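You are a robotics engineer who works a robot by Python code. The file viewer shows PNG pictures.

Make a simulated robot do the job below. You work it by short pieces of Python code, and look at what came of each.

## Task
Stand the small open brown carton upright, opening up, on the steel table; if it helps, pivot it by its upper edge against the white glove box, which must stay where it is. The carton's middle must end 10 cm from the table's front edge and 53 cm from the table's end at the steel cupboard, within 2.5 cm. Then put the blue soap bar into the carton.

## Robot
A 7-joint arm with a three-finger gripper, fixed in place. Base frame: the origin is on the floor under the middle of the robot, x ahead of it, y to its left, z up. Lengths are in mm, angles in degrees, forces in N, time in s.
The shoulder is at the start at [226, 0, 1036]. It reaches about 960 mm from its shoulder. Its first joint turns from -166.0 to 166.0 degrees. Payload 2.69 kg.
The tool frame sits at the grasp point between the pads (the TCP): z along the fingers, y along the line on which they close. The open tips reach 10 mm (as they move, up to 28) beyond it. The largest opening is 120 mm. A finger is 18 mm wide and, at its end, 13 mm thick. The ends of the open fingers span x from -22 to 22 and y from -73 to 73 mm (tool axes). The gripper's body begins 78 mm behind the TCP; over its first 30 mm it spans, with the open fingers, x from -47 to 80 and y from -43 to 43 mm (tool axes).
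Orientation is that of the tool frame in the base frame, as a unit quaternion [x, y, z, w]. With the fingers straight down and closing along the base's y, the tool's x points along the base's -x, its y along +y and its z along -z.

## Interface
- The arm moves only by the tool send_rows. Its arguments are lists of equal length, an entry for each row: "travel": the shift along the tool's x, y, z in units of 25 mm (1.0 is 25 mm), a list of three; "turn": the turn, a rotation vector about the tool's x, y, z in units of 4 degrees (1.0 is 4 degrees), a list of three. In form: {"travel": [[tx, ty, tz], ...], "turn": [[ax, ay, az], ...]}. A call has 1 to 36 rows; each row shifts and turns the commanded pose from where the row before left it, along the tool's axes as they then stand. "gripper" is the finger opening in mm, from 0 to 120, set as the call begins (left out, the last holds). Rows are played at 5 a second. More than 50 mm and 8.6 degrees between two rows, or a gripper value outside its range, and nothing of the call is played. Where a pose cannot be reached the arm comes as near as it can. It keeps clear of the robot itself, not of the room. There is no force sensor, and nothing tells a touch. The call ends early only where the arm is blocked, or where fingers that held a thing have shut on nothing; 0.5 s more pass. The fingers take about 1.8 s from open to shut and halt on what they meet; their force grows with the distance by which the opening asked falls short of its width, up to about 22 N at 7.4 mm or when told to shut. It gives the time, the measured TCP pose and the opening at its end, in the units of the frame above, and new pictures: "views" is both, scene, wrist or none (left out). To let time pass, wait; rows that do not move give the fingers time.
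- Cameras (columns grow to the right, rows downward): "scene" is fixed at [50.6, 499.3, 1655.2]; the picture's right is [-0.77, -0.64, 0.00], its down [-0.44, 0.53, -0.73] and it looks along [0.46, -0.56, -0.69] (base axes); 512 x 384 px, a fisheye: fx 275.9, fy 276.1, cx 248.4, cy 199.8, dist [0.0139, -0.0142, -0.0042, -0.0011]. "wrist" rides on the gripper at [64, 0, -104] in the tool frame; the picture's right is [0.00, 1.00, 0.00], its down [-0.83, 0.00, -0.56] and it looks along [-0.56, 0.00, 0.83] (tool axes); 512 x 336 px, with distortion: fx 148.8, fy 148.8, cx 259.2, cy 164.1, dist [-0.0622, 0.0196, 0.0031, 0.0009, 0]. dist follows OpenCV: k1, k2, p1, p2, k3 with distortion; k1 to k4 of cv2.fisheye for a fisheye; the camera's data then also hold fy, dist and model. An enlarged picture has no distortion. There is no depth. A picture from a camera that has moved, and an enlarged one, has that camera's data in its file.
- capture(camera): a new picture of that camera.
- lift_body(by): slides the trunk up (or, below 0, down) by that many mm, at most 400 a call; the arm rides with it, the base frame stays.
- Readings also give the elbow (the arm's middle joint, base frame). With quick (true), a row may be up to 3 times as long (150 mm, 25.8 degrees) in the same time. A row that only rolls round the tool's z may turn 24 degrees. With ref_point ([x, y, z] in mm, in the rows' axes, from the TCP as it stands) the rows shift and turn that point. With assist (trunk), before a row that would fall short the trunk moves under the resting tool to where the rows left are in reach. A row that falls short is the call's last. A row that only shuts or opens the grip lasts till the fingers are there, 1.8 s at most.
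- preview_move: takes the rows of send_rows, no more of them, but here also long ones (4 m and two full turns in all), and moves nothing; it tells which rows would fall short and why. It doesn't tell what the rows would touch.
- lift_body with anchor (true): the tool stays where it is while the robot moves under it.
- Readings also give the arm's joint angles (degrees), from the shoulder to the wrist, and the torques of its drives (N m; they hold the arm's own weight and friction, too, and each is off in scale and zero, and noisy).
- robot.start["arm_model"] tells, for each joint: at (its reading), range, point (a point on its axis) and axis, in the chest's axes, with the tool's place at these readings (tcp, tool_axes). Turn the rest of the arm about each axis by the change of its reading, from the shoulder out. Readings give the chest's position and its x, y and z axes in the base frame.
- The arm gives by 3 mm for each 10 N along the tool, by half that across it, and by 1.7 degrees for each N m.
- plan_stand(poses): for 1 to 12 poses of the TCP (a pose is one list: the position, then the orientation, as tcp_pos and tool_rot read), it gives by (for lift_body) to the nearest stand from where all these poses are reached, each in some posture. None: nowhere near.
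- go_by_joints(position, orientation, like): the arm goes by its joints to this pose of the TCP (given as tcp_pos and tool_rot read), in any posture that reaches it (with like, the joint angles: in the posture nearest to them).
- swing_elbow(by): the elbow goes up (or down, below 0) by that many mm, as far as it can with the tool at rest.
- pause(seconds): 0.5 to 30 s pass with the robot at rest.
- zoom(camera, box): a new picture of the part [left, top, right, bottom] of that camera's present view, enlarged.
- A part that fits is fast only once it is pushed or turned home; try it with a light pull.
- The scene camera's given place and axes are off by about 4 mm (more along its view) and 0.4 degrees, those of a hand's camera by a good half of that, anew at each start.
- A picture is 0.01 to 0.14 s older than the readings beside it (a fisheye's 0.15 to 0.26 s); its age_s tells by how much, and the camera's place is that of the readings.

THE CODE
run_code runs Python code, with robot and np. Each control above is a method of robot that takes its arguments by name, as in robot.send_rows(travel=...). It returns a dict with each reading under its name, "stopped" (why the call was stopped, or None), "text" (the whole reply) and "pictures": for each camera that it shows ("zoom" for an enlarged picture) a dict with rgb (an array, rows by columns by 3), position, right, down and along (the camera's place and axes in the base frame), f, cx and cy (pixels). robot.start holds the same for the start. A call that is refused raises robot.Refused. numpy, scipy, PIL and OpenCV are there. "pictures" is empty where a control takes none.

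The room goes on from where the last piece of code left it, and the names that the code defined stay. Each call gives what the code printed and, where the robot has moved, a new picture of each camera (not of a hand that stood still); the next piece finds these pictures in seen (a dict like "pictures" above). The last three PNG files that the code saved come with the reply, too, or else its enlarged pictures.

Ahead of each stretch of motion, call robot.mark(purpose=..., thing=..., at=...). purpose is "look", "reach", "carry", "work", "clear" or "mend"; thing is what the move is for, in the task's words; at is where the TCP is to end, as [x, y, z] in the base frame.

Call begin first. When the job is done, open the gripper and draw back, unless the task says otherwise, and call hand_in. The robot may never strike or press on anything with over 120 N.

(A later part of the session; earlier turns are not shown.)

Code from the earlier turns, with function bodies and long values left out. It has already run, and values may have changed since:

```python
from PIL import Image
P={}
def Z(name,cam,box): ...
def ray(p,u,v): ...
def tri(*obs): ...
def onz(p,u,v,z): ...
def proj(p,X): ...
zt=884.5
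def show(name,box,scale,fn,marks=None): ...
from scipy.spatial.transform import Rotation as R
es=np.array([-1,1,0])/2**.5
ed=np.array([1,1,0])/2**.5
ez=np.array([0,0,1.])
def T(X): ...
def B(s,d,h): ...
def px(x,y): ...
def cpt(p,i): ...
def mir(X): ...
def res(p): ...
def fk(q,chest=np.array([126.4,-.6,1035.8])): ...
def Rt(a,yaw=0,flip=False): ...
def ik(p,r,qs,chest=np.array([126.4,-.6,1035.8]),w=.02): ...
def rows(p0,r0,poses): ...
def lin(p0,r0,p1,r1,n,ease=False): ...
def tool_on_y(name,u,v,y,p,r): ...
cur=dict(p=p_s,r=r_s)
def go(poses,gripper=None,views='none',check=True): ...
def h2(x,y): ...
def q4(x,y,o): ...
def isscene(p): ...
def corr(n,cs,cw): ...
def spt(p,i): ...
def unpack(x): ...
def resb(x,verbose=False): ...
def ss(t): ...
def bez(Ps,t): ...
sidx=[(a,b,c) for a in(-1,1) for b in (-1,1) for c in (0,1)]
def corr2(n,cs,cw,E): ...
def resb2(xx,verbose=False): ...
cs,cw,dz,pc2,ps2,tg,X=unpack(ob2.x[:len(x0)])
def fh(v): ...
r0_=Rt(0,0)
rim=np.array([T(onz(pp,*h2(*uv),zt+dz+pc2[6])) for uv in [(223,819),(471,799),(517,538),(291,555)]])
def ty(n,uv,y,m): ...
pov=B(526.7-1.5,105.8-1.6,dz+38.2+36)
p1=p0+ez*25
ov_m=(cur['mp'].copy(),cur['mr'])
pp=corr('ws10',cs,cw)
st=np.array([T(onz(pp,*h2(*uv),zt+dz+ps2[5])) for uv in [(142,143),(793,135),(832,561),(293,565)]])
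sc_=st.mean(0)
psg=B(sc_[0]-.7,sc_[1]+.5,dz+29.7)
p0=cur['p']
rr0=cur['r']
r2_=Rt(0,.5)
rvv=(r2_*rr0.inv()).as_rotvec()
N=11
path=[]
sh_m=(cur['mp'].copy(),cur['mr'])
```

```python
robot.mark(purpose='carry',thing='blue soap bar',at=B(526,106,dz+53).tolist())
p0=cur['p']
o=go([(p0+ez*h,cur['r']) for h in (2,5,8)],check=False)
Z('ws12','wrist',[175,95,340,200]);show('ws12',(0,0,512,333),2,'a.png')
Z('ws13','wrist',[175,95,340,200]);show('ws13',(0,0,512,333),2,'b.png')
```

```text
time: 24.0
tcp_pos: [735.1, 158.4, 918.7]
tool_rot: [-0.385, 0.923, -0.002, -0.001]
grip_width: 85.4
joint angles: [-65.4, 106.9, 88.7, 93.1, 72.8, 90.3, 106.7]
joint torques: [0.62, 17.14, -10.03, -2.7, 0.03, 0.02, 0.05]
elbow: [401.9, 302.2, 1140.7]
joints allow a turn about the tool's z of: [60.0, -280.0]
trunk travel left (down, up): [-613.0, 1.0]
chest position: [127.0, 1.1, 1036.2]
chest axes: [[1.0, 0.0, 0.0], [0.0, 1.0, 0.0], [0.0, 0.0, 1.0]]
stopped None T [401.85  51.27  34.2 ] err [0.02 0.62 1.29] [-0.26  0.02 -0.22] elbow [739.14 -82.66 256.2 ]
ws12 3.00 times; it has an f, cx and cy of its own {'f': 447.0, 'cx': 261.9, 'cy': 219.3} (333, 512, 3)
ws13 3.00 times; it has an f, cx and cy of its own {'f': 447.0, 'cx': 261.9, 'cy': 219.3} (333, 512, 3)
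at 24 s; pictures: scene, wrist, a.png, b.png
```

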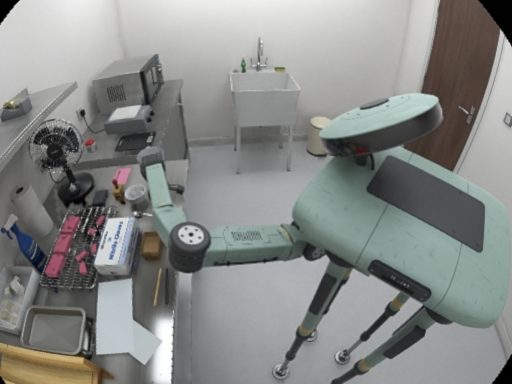

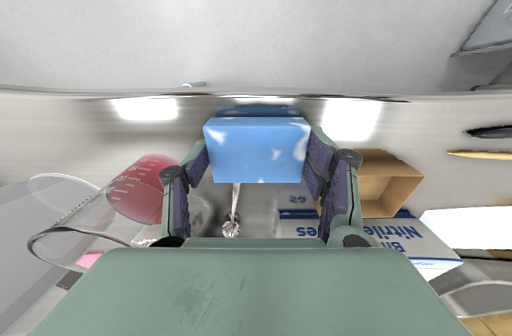

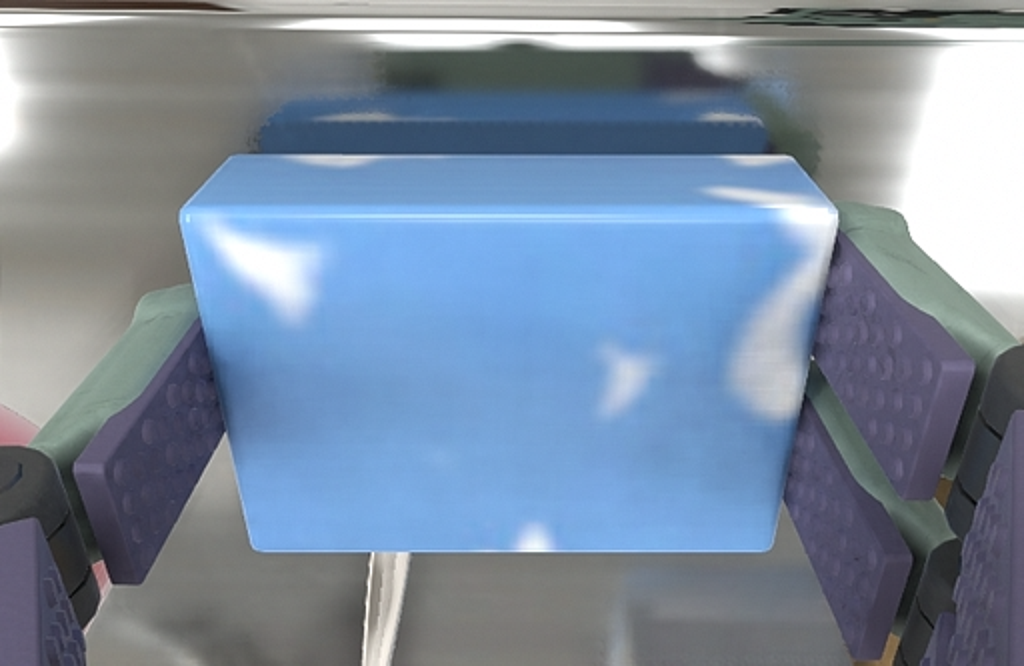

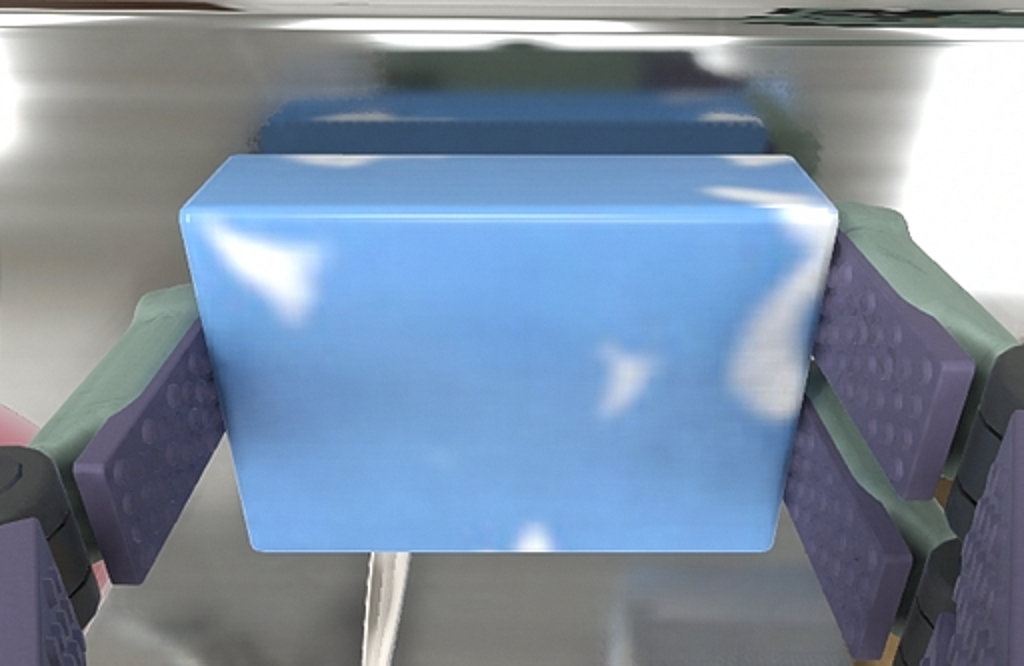

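```python
pp=corr('ws11',cs,cw)
st=np.array([T(onz(pp,*h2(*uv),zt+dz+ps2[5])) for uv in [(178,209),(840,210),(774,552),(250,552)]]);print(st,st.mean(0),T(sh_m[0]))
off=st.mean(0)-T(sh_m[0]);print(off)
p0=cur['p'];rr0=cur['r'];h0=dz+29.7
pov=B(526.4-off[0],105.5-off[1],h0+36);r1_=Rt(0,.3);rvv=(r1_*rr0.inv()).as_rotvec()
ctrl=[p0,p0+ez*34,p0+ez*46+(pov-p0)*[.15,.15,0],pov+ez*10-(pov-p0)*[.15,.15,0],pov+ez*8,pov]
tt=np.linspace(0,1,400);cv=np.array([bez(ctrl,t) for t in tt]);L=np.r_[0,np.cumsum(np.linalg.norm(np.diff(cv,axis=0),axis=1))]
N=20;path=[]
for k in range(1,N+1):
    t=k/N;f_=3*t*t-2*t**3
    path.append((bez(ctrl,np.interp(f_*L[-1],L,tt)),R.from_rotvec(rvv*f_)*rr0))
for p,r in path:
    x=T(p)-[0,0,h0];print(x)
    assert x[0]<428 or x[2]>35.5
o=go(path)
ov_m=(cur['mp'].copy(),cur['mr'])
Z('ws14','wrist',[175,85,340,200]);Z('sg14','scene',[125,215,180,270])
show('ws14',(0,0,512,333),2,'a.png');show('sg14',(0,0,512,512),2,'b.png')
```

```text
[[360.45  23.18  19.37]
 [444.64  22.56  19.37]
 [445.54  79.55  19.37]
 [360.4   80.31  19.37]] [402.76  51.4   19.37] [402.49  51.34  25.8 ]
[ 0.27  0.06 -6.43]
[401.43  50.81   9.15]
[401.57  50.87  12.45]
[402.23  51.16  17.6 ]
[404.23  52.04  24.1 ]
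[408.64  53.97  30.83]
[415.65  57.04  36.39]
[424.49  60.92  40.37]
[434.42  65.26  43.04]
[444.97  69.89  44.75]
[455.82  74.64  45.72]
[466.7   79.4   46.12]
[477.36  84.08  46.09]
[487.59  88.56  45.69]
[497.14  92.74  45.  ]
[505.8   96.53  44.05]
[513.33  99.83  42.85]
[519.48 102.52  41.36]
[523.9  104.46  39.47]
[525.95 105.36  37.13]
[526.13 105.44  36.  ]
time: 28.4
tcp_pos: [684.4, 285.8, 946.6]
tool_rot: [-0.385, 0.923, -0.002, -0.001]
grip_width: 85.4
joint angles: [-78.5, 106.9, 85.4, 89.5, 72.9, 94.6, 122.2]
joint torques: [1.33, 17.17, -10.09, -2.76, -0.03, 0.02, 0.11]
elbow: [330.2, 327.5, 1143.2]
joints allow a turn about the tool's z of: [50.0, -90.0]
trunk travel left (down, up): [-613.0, 1.0]
chest position: [127.1, 1.1, 1036.2]
chest axes: [[1.0, 0.0, -0.0001], [0.0, 1.0, -0.0001], [0.0001, 0.0001, 1.0]]
stopped None T [527.78 105.5   62.1 ] err [-1.13  1.21  1.19] [-0.26  0.02 -0.02] elbow [ 807.73 -115.47  258.7 ]
ws14 2.80 times; it has an f, cx and cy of its own {'f': 416.4, 'cx': 261.5, 'cy': 230.7} (333, 512, 3)
sg14 6.92 times; it has an f, cx and cy of its own {'f': 1910.0, 'cx': 964.9, 'cy': -64.0} (512, 512, 3)
at 28 s; pictures: scene, wrist, a.png, b.png
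```

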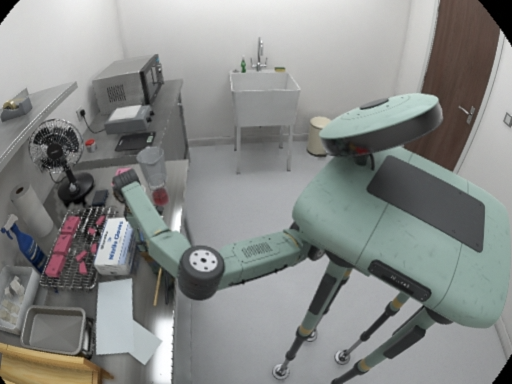

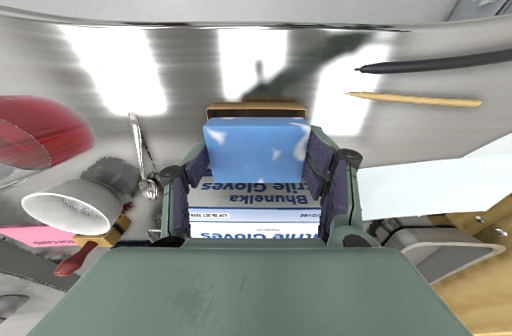

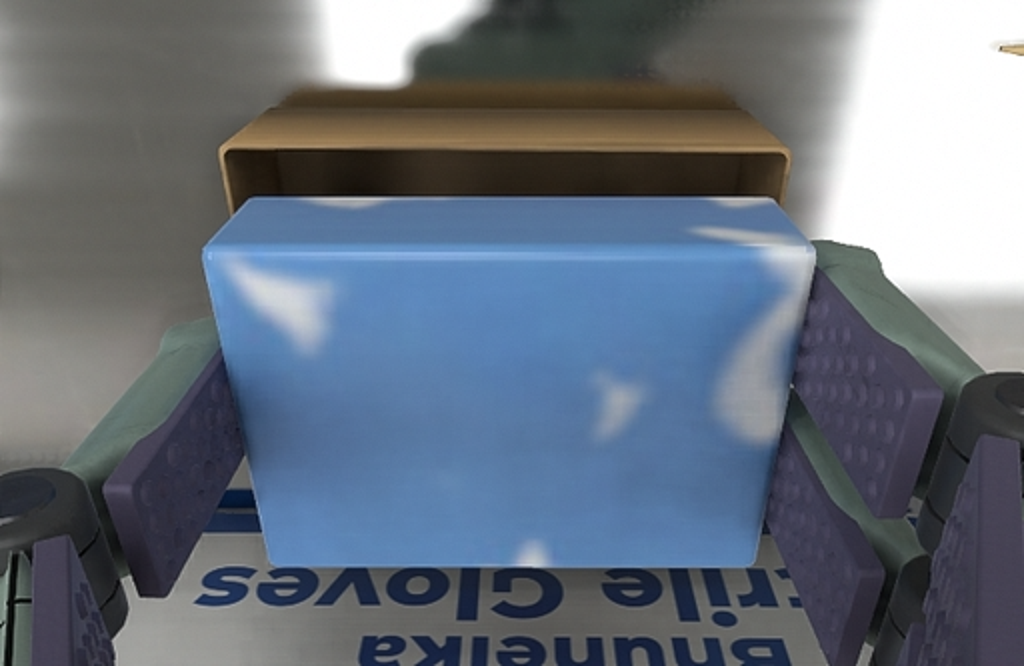

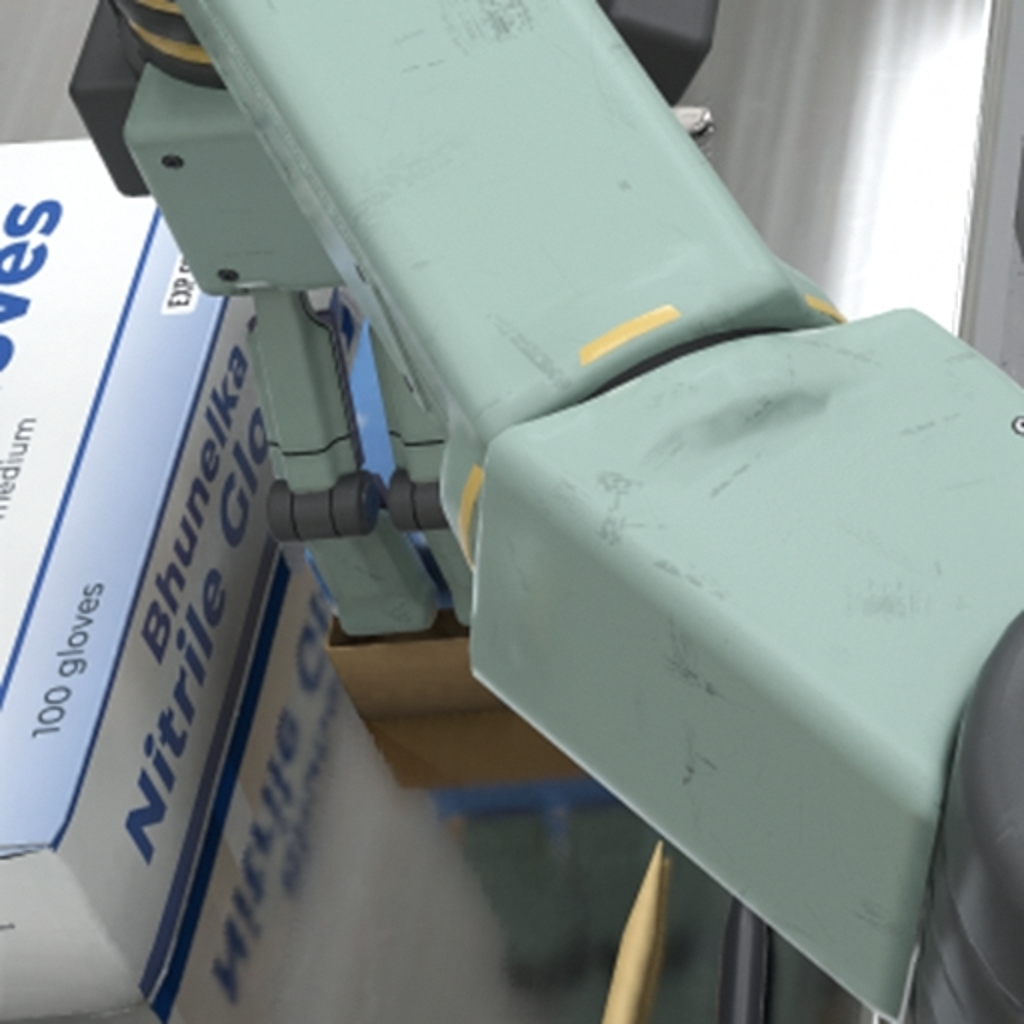

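```python
pp=corr('ws14',cs,cw)
hb=ov_m[0][2]-sh_m[0][2]
a=np.array([T(onz(pp,*h2(*uv),zt+dz+pc2[6])) for uv in [(218,145),(793,150)]]);print('rim outer',a,a.mean(0),a[1]-a[0])
a2=np.array([T(onz(pp,*h2(*uv),zt+dz)) for uv in [(268,107),(746,110)]]);print('carton foot',a2,a2.mean(0),a2[1]-a2[0])
b=np.array([T(onz(pp,*h2(*uv),zt+dz+hb)) for uv in [(249,197),(773,198)]]);print('soap bottom',b,b.mean(0),b[1]-b[0])
c=np.array([T(onz(pp,*h2(*uv),zt+dz+hb+ps2[5])) for uv in [(201,249),(818,250),(756,567),(268,567)]]);print('soap top',c,c.mean(0))
```

```text
rim outer [[480.72  71.88  25.08]
 [573.43  71.66  25.08]] [527.07  71.77  25.08] [92.71 -0.21  0.  ]
carton foot [[481.16  71.75  -4.79]
 [572.41  71.31  -4.79]] [526.79  71.53  -4.79] [91.25 -0.43  0.  ]
soap bottom [[486.35  78.26  31.51]
 [569.62  77.54  31.51]] [527.99  77.9   31.51] [83.27 -0.72  0.  ]
soap top [[486.51  78.26  55.67]
 [569.67  77.52  55.67]
 [570.59 133.61  55.67]
 [486.54 134.49  55.67]] [528.33 105.97  55.67]
at 28 s; pictures: none, as the robot has not moved
```

```python
p0=cur['p'];sh=-1.1*es-1.1*ed;r3_=Rt(0,.05)
pin=p0+sh-14*ez
robot.mark(purpose='carry',thing='blue soap bar',at=pin.tolist())
o=go([(p0+.6*sh-1.5*ez,Rt(0,.15)),(p0+sh-4.5*ez,r3_),(p0+sh-8.5*ez,r3_),(p0+sh-12*ez,r3_),(pin,r3_)],check=False)
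Z('ws15','wrist',[175,85,340,200]);Z('sg15','scene',[125,215,180,270])
show('ws15',(0,0,512,333),2,'a.png');show('sg15',(0,0,512,512),2,'b.png')
```

```text
time: 29.8
tcp_pos: [685.3, 284.0, 933.2]
tool_rot: [-0.382, 0.924, -0.001, -0.002]
grip_width: 85.4
joint angles: [-78.7, 106.8, 86.9, 90.7, 73.0, 92.8, 122.2]
joint torques: [0.62, 16.8, -9.57, -1.95, -0.05, 0.03, 0.01]
elbow: [328.0, 329.9, 1140.0]
joints allow a turn about the tool's z of: [50.0, -100.0]
trunk travel left (down, up): [-613.0, 1.0]
chest position: [124.9, -0.6, 1035.9]
chest axes: [[1.0, 0.0, -0.0001], [0.0, 1.0, 0.0], [0.0001, 0.0, 1.0]]
stopped None T [525.88 104.86  48.7 ] err [-0.23  0.97  1.79] [-0.19  0.17 -0.13] elbow [ 810.98 -115.33  255.5 ]
ws15 2.80 times; it has an f, cx and cy of its own {'f': 416.4, 'cx': 261.5, 'cy': 230.7} (333, 512, 3)
sg15 6.92 times; it has an f, cx and cy of its own {'f': 1910.0, 'cx': 964.9, 'cy': -64.0} (512, 512, 3)
at 30 s; pictures: scene, wrist, a.png, b.png
```

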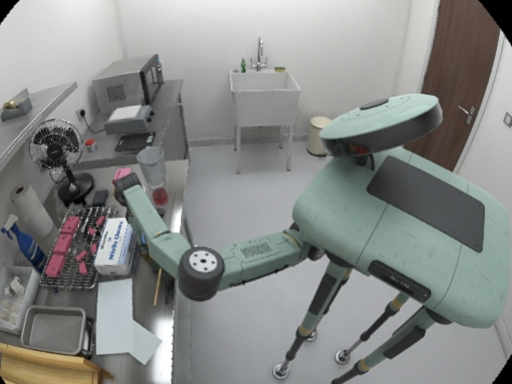

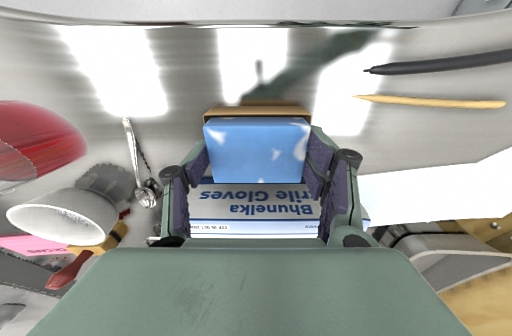

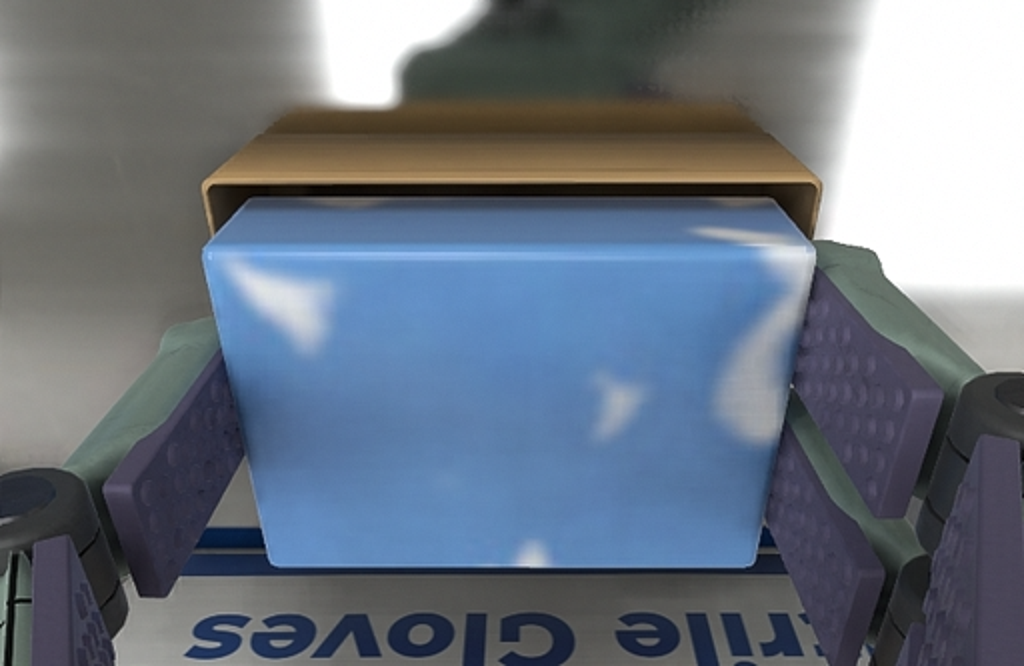

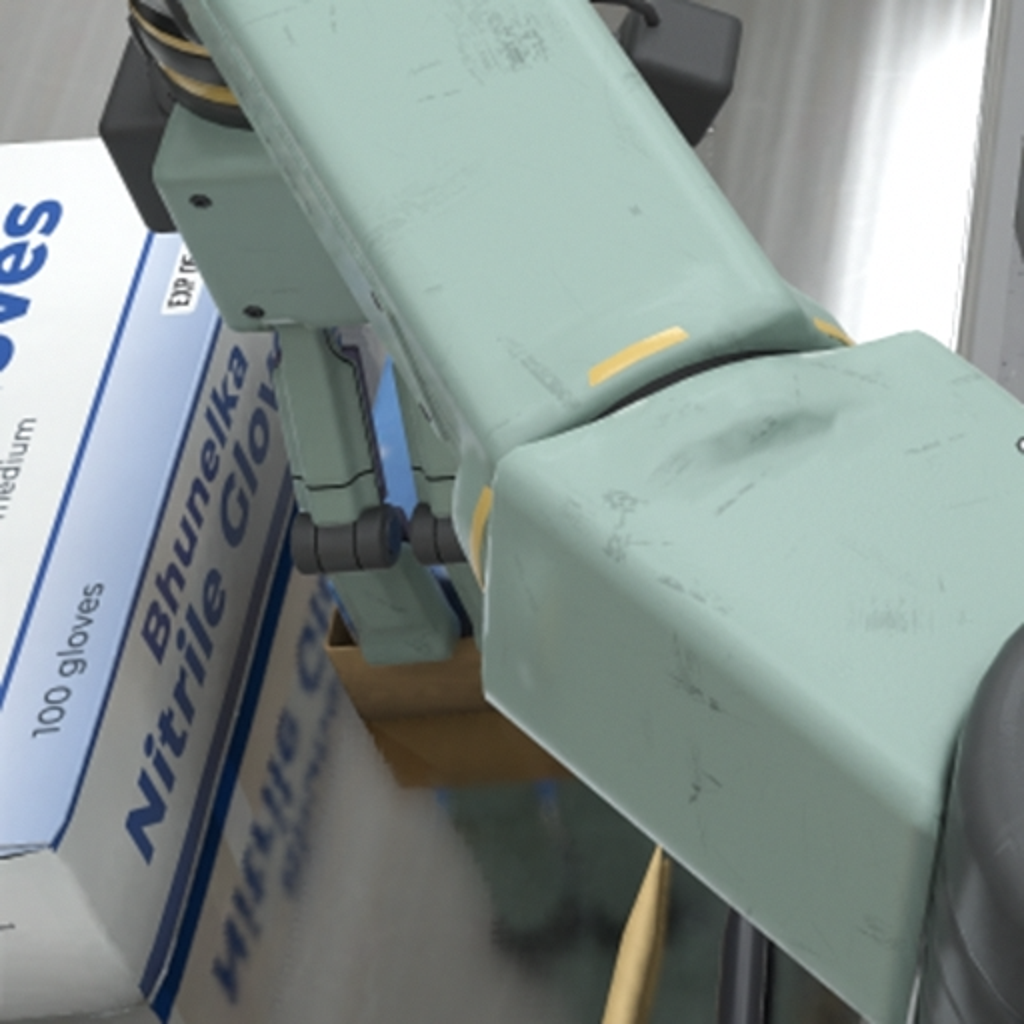

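```python
robot.mark(purpose='clear',thing='blue soap bar',at=B(526,20,170).tolist())
o=go([(cur['p'],cur['r'])],gripper=91,check=False)
Z('ws16','wrist',[175,85,340,200]);show('ws16',(0,0,512,333),2,'a.png')
```

```text
time: 30.4
tcp_pos: [685.2, 283.8, 933.1]
tool_rot: [-0.382, 0.924, -0.001, -0.002]
grip_width: 90.6
joint angles: [-78.7, 106.8, 86.9, 90.7, 73.1, 92.8, 122.2]
joint torques: [1.01, 17.03, -9.64, -2.77, -0.04, 0.11, 0.08]
elbow: [328.0, 329.9, 1140.0]
joints allow a turn about the tool's z of: [50.0, -100.0]
trunk travel left (down, up): [-613.0, 1.0]
chest position: [124.9, -0.6, 1035.9]
chest axes: [[1.0, 0.0, 0.0], [0.0, 1.0, 0.0], [0.0, 0.0, 1.0]]
stopped None T [525.8  104.65  48.6 ] err [-0.33  0.77  1.69] [-0.19  0.17 -0.13] elbow [ 810.98 -115.33  255.5 ]
ws16 2.80 times; it has an f, cx and cy of its own {'f': 416.4, 'cx': 261.5, 'cy': 230.7} (333, 512, 3)
at 30 s; pictures: scene, wrist, a.png
```

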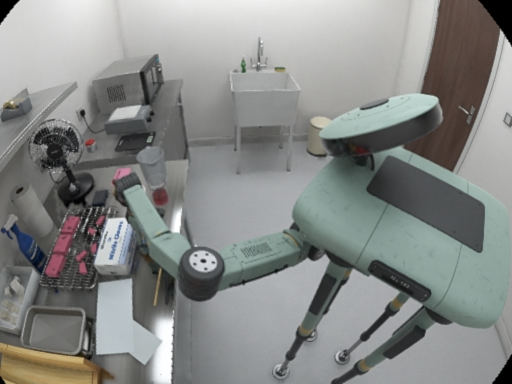

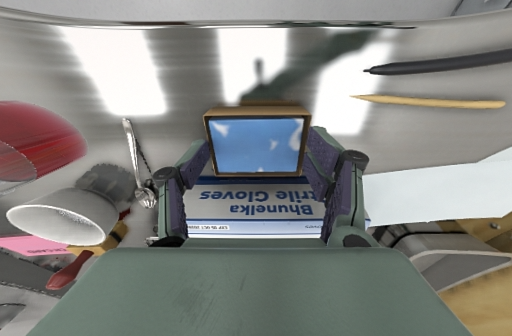

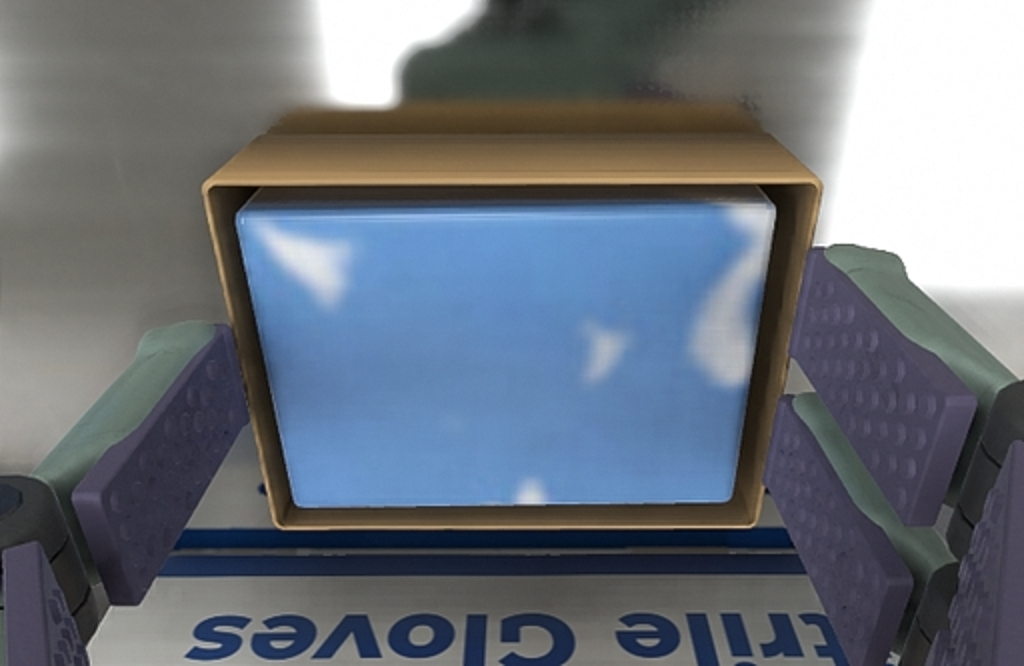

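```python
p0=cur['p'];pe=B(526,20,170)
path=[(bez([p0,p0+ez*75,pe],ss(k/9)),cur['r']) for k in range(1,10)]
o=go(path,gripper=120)
Z('f1','scene',[125,215,180,270]);Z('f2','scene',[90,195,190,285])
show('f1',(0,0,512,512),2,'a.png',[proj(corr('f1',cs,cw),B(*x)) for x in rim])
Image.fromarray(np.hstack([P['z1']['rgb'],P['f2']['rgb']]).astype(np.uint8)).save('b.png')
print('from end',rim.mean(0)[0]+3.6,'from front edge',rim.mean(0)[1]-5.4)
```

```text
time: 32.6
tcp_pos: [624.2, 225.6, 1056.2]
tool_rot: [-0.382, 0.924, 0.001, 0.003]
grip_width: 119.6
joint angles: [-84.0, 112.1, 69.7, 98.6, 64.5, 105.1, 112.9]
joint torques: [0.94, 13.64, -8.37, -4.07, -0.04, 0.19, 0.13]
elbow: [295.2, 321.7, 1184.1]
joints allow a turn about the tool's z of: [60.0, -10.0]
trunk travel left (down, up): [-613.0, 1.0]
chest position: [125.7, 0.3, 1035.0]
chest axes: [[1.0, 0.0, -0.0001], [0.0, 1.0, -0.0001], [0.0001, 0.0001, 1.0]]
stopped None T [527.78  20.36 171.7 ] err [-1.    1.52  1.7 ] [ 0.24 -0.27 -0.13] elbow [ 828.38 -144.32  299.6 ]
f1 6.92 times; it has an f, cx and cy of its own {'f': 1910.0, 'cx': 964.9, 'cy': -64.0} (512, 512, 3)
f2 4.08 times; it has an f, cx and cy of its own {'f': 1127.0, 'cx': 754.0, 'cy': 63.9} (512, 512, 3)
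from end 530.4711551215763 from front edge 100.65434437894115
at 33 s; pictures: scene, wrist, a.png, b.png
```

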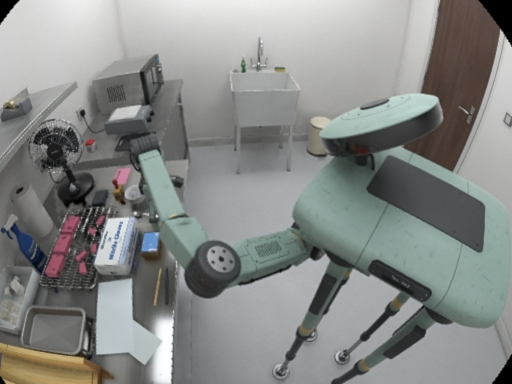

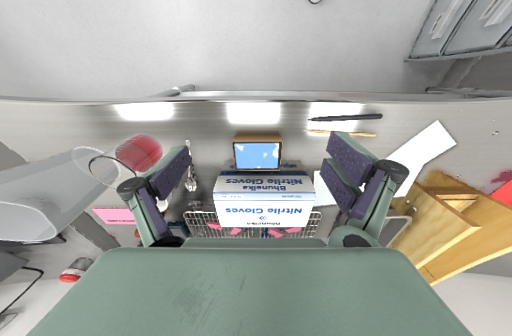

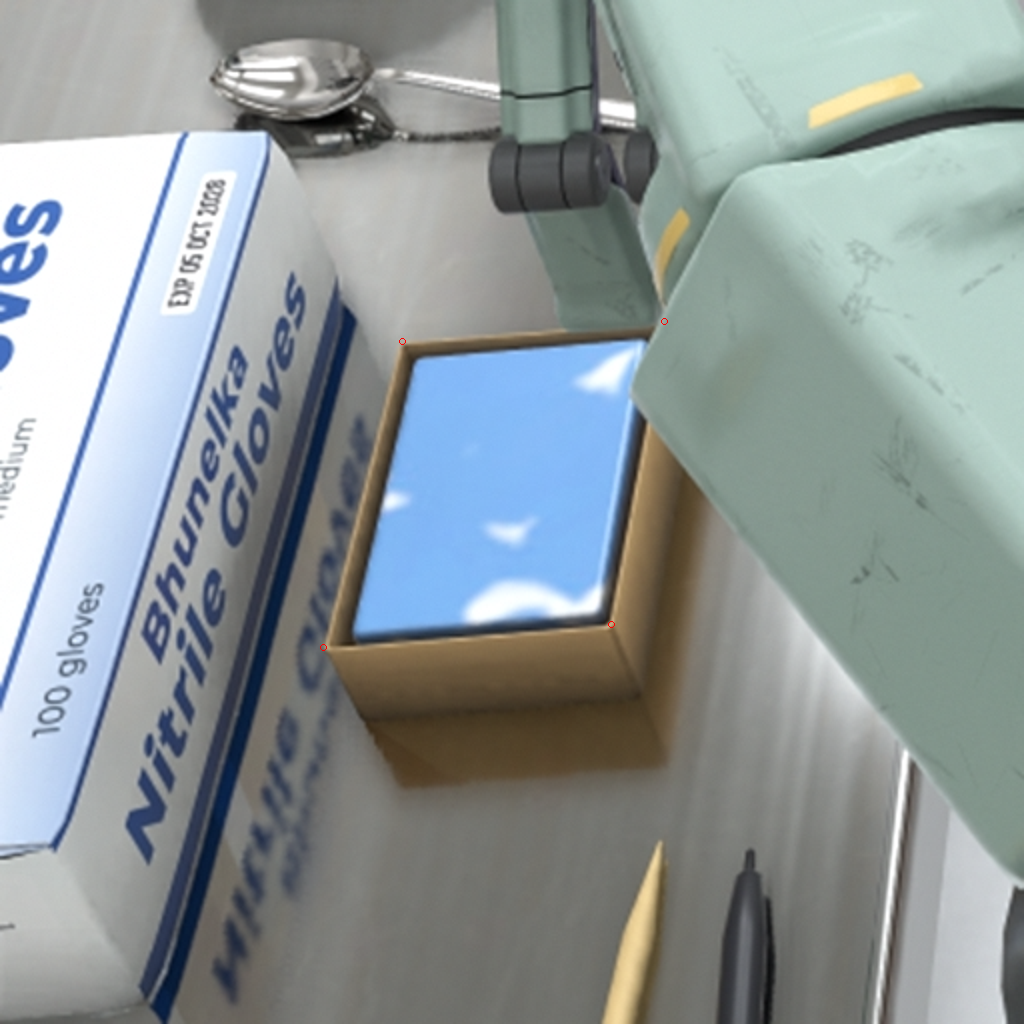

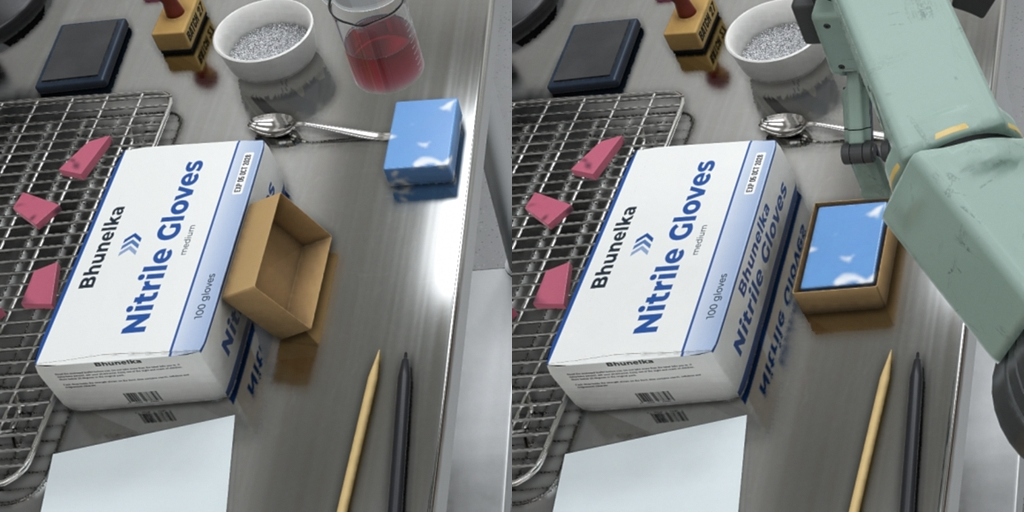

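Request:
hand_in()

```text
Handed in.
```

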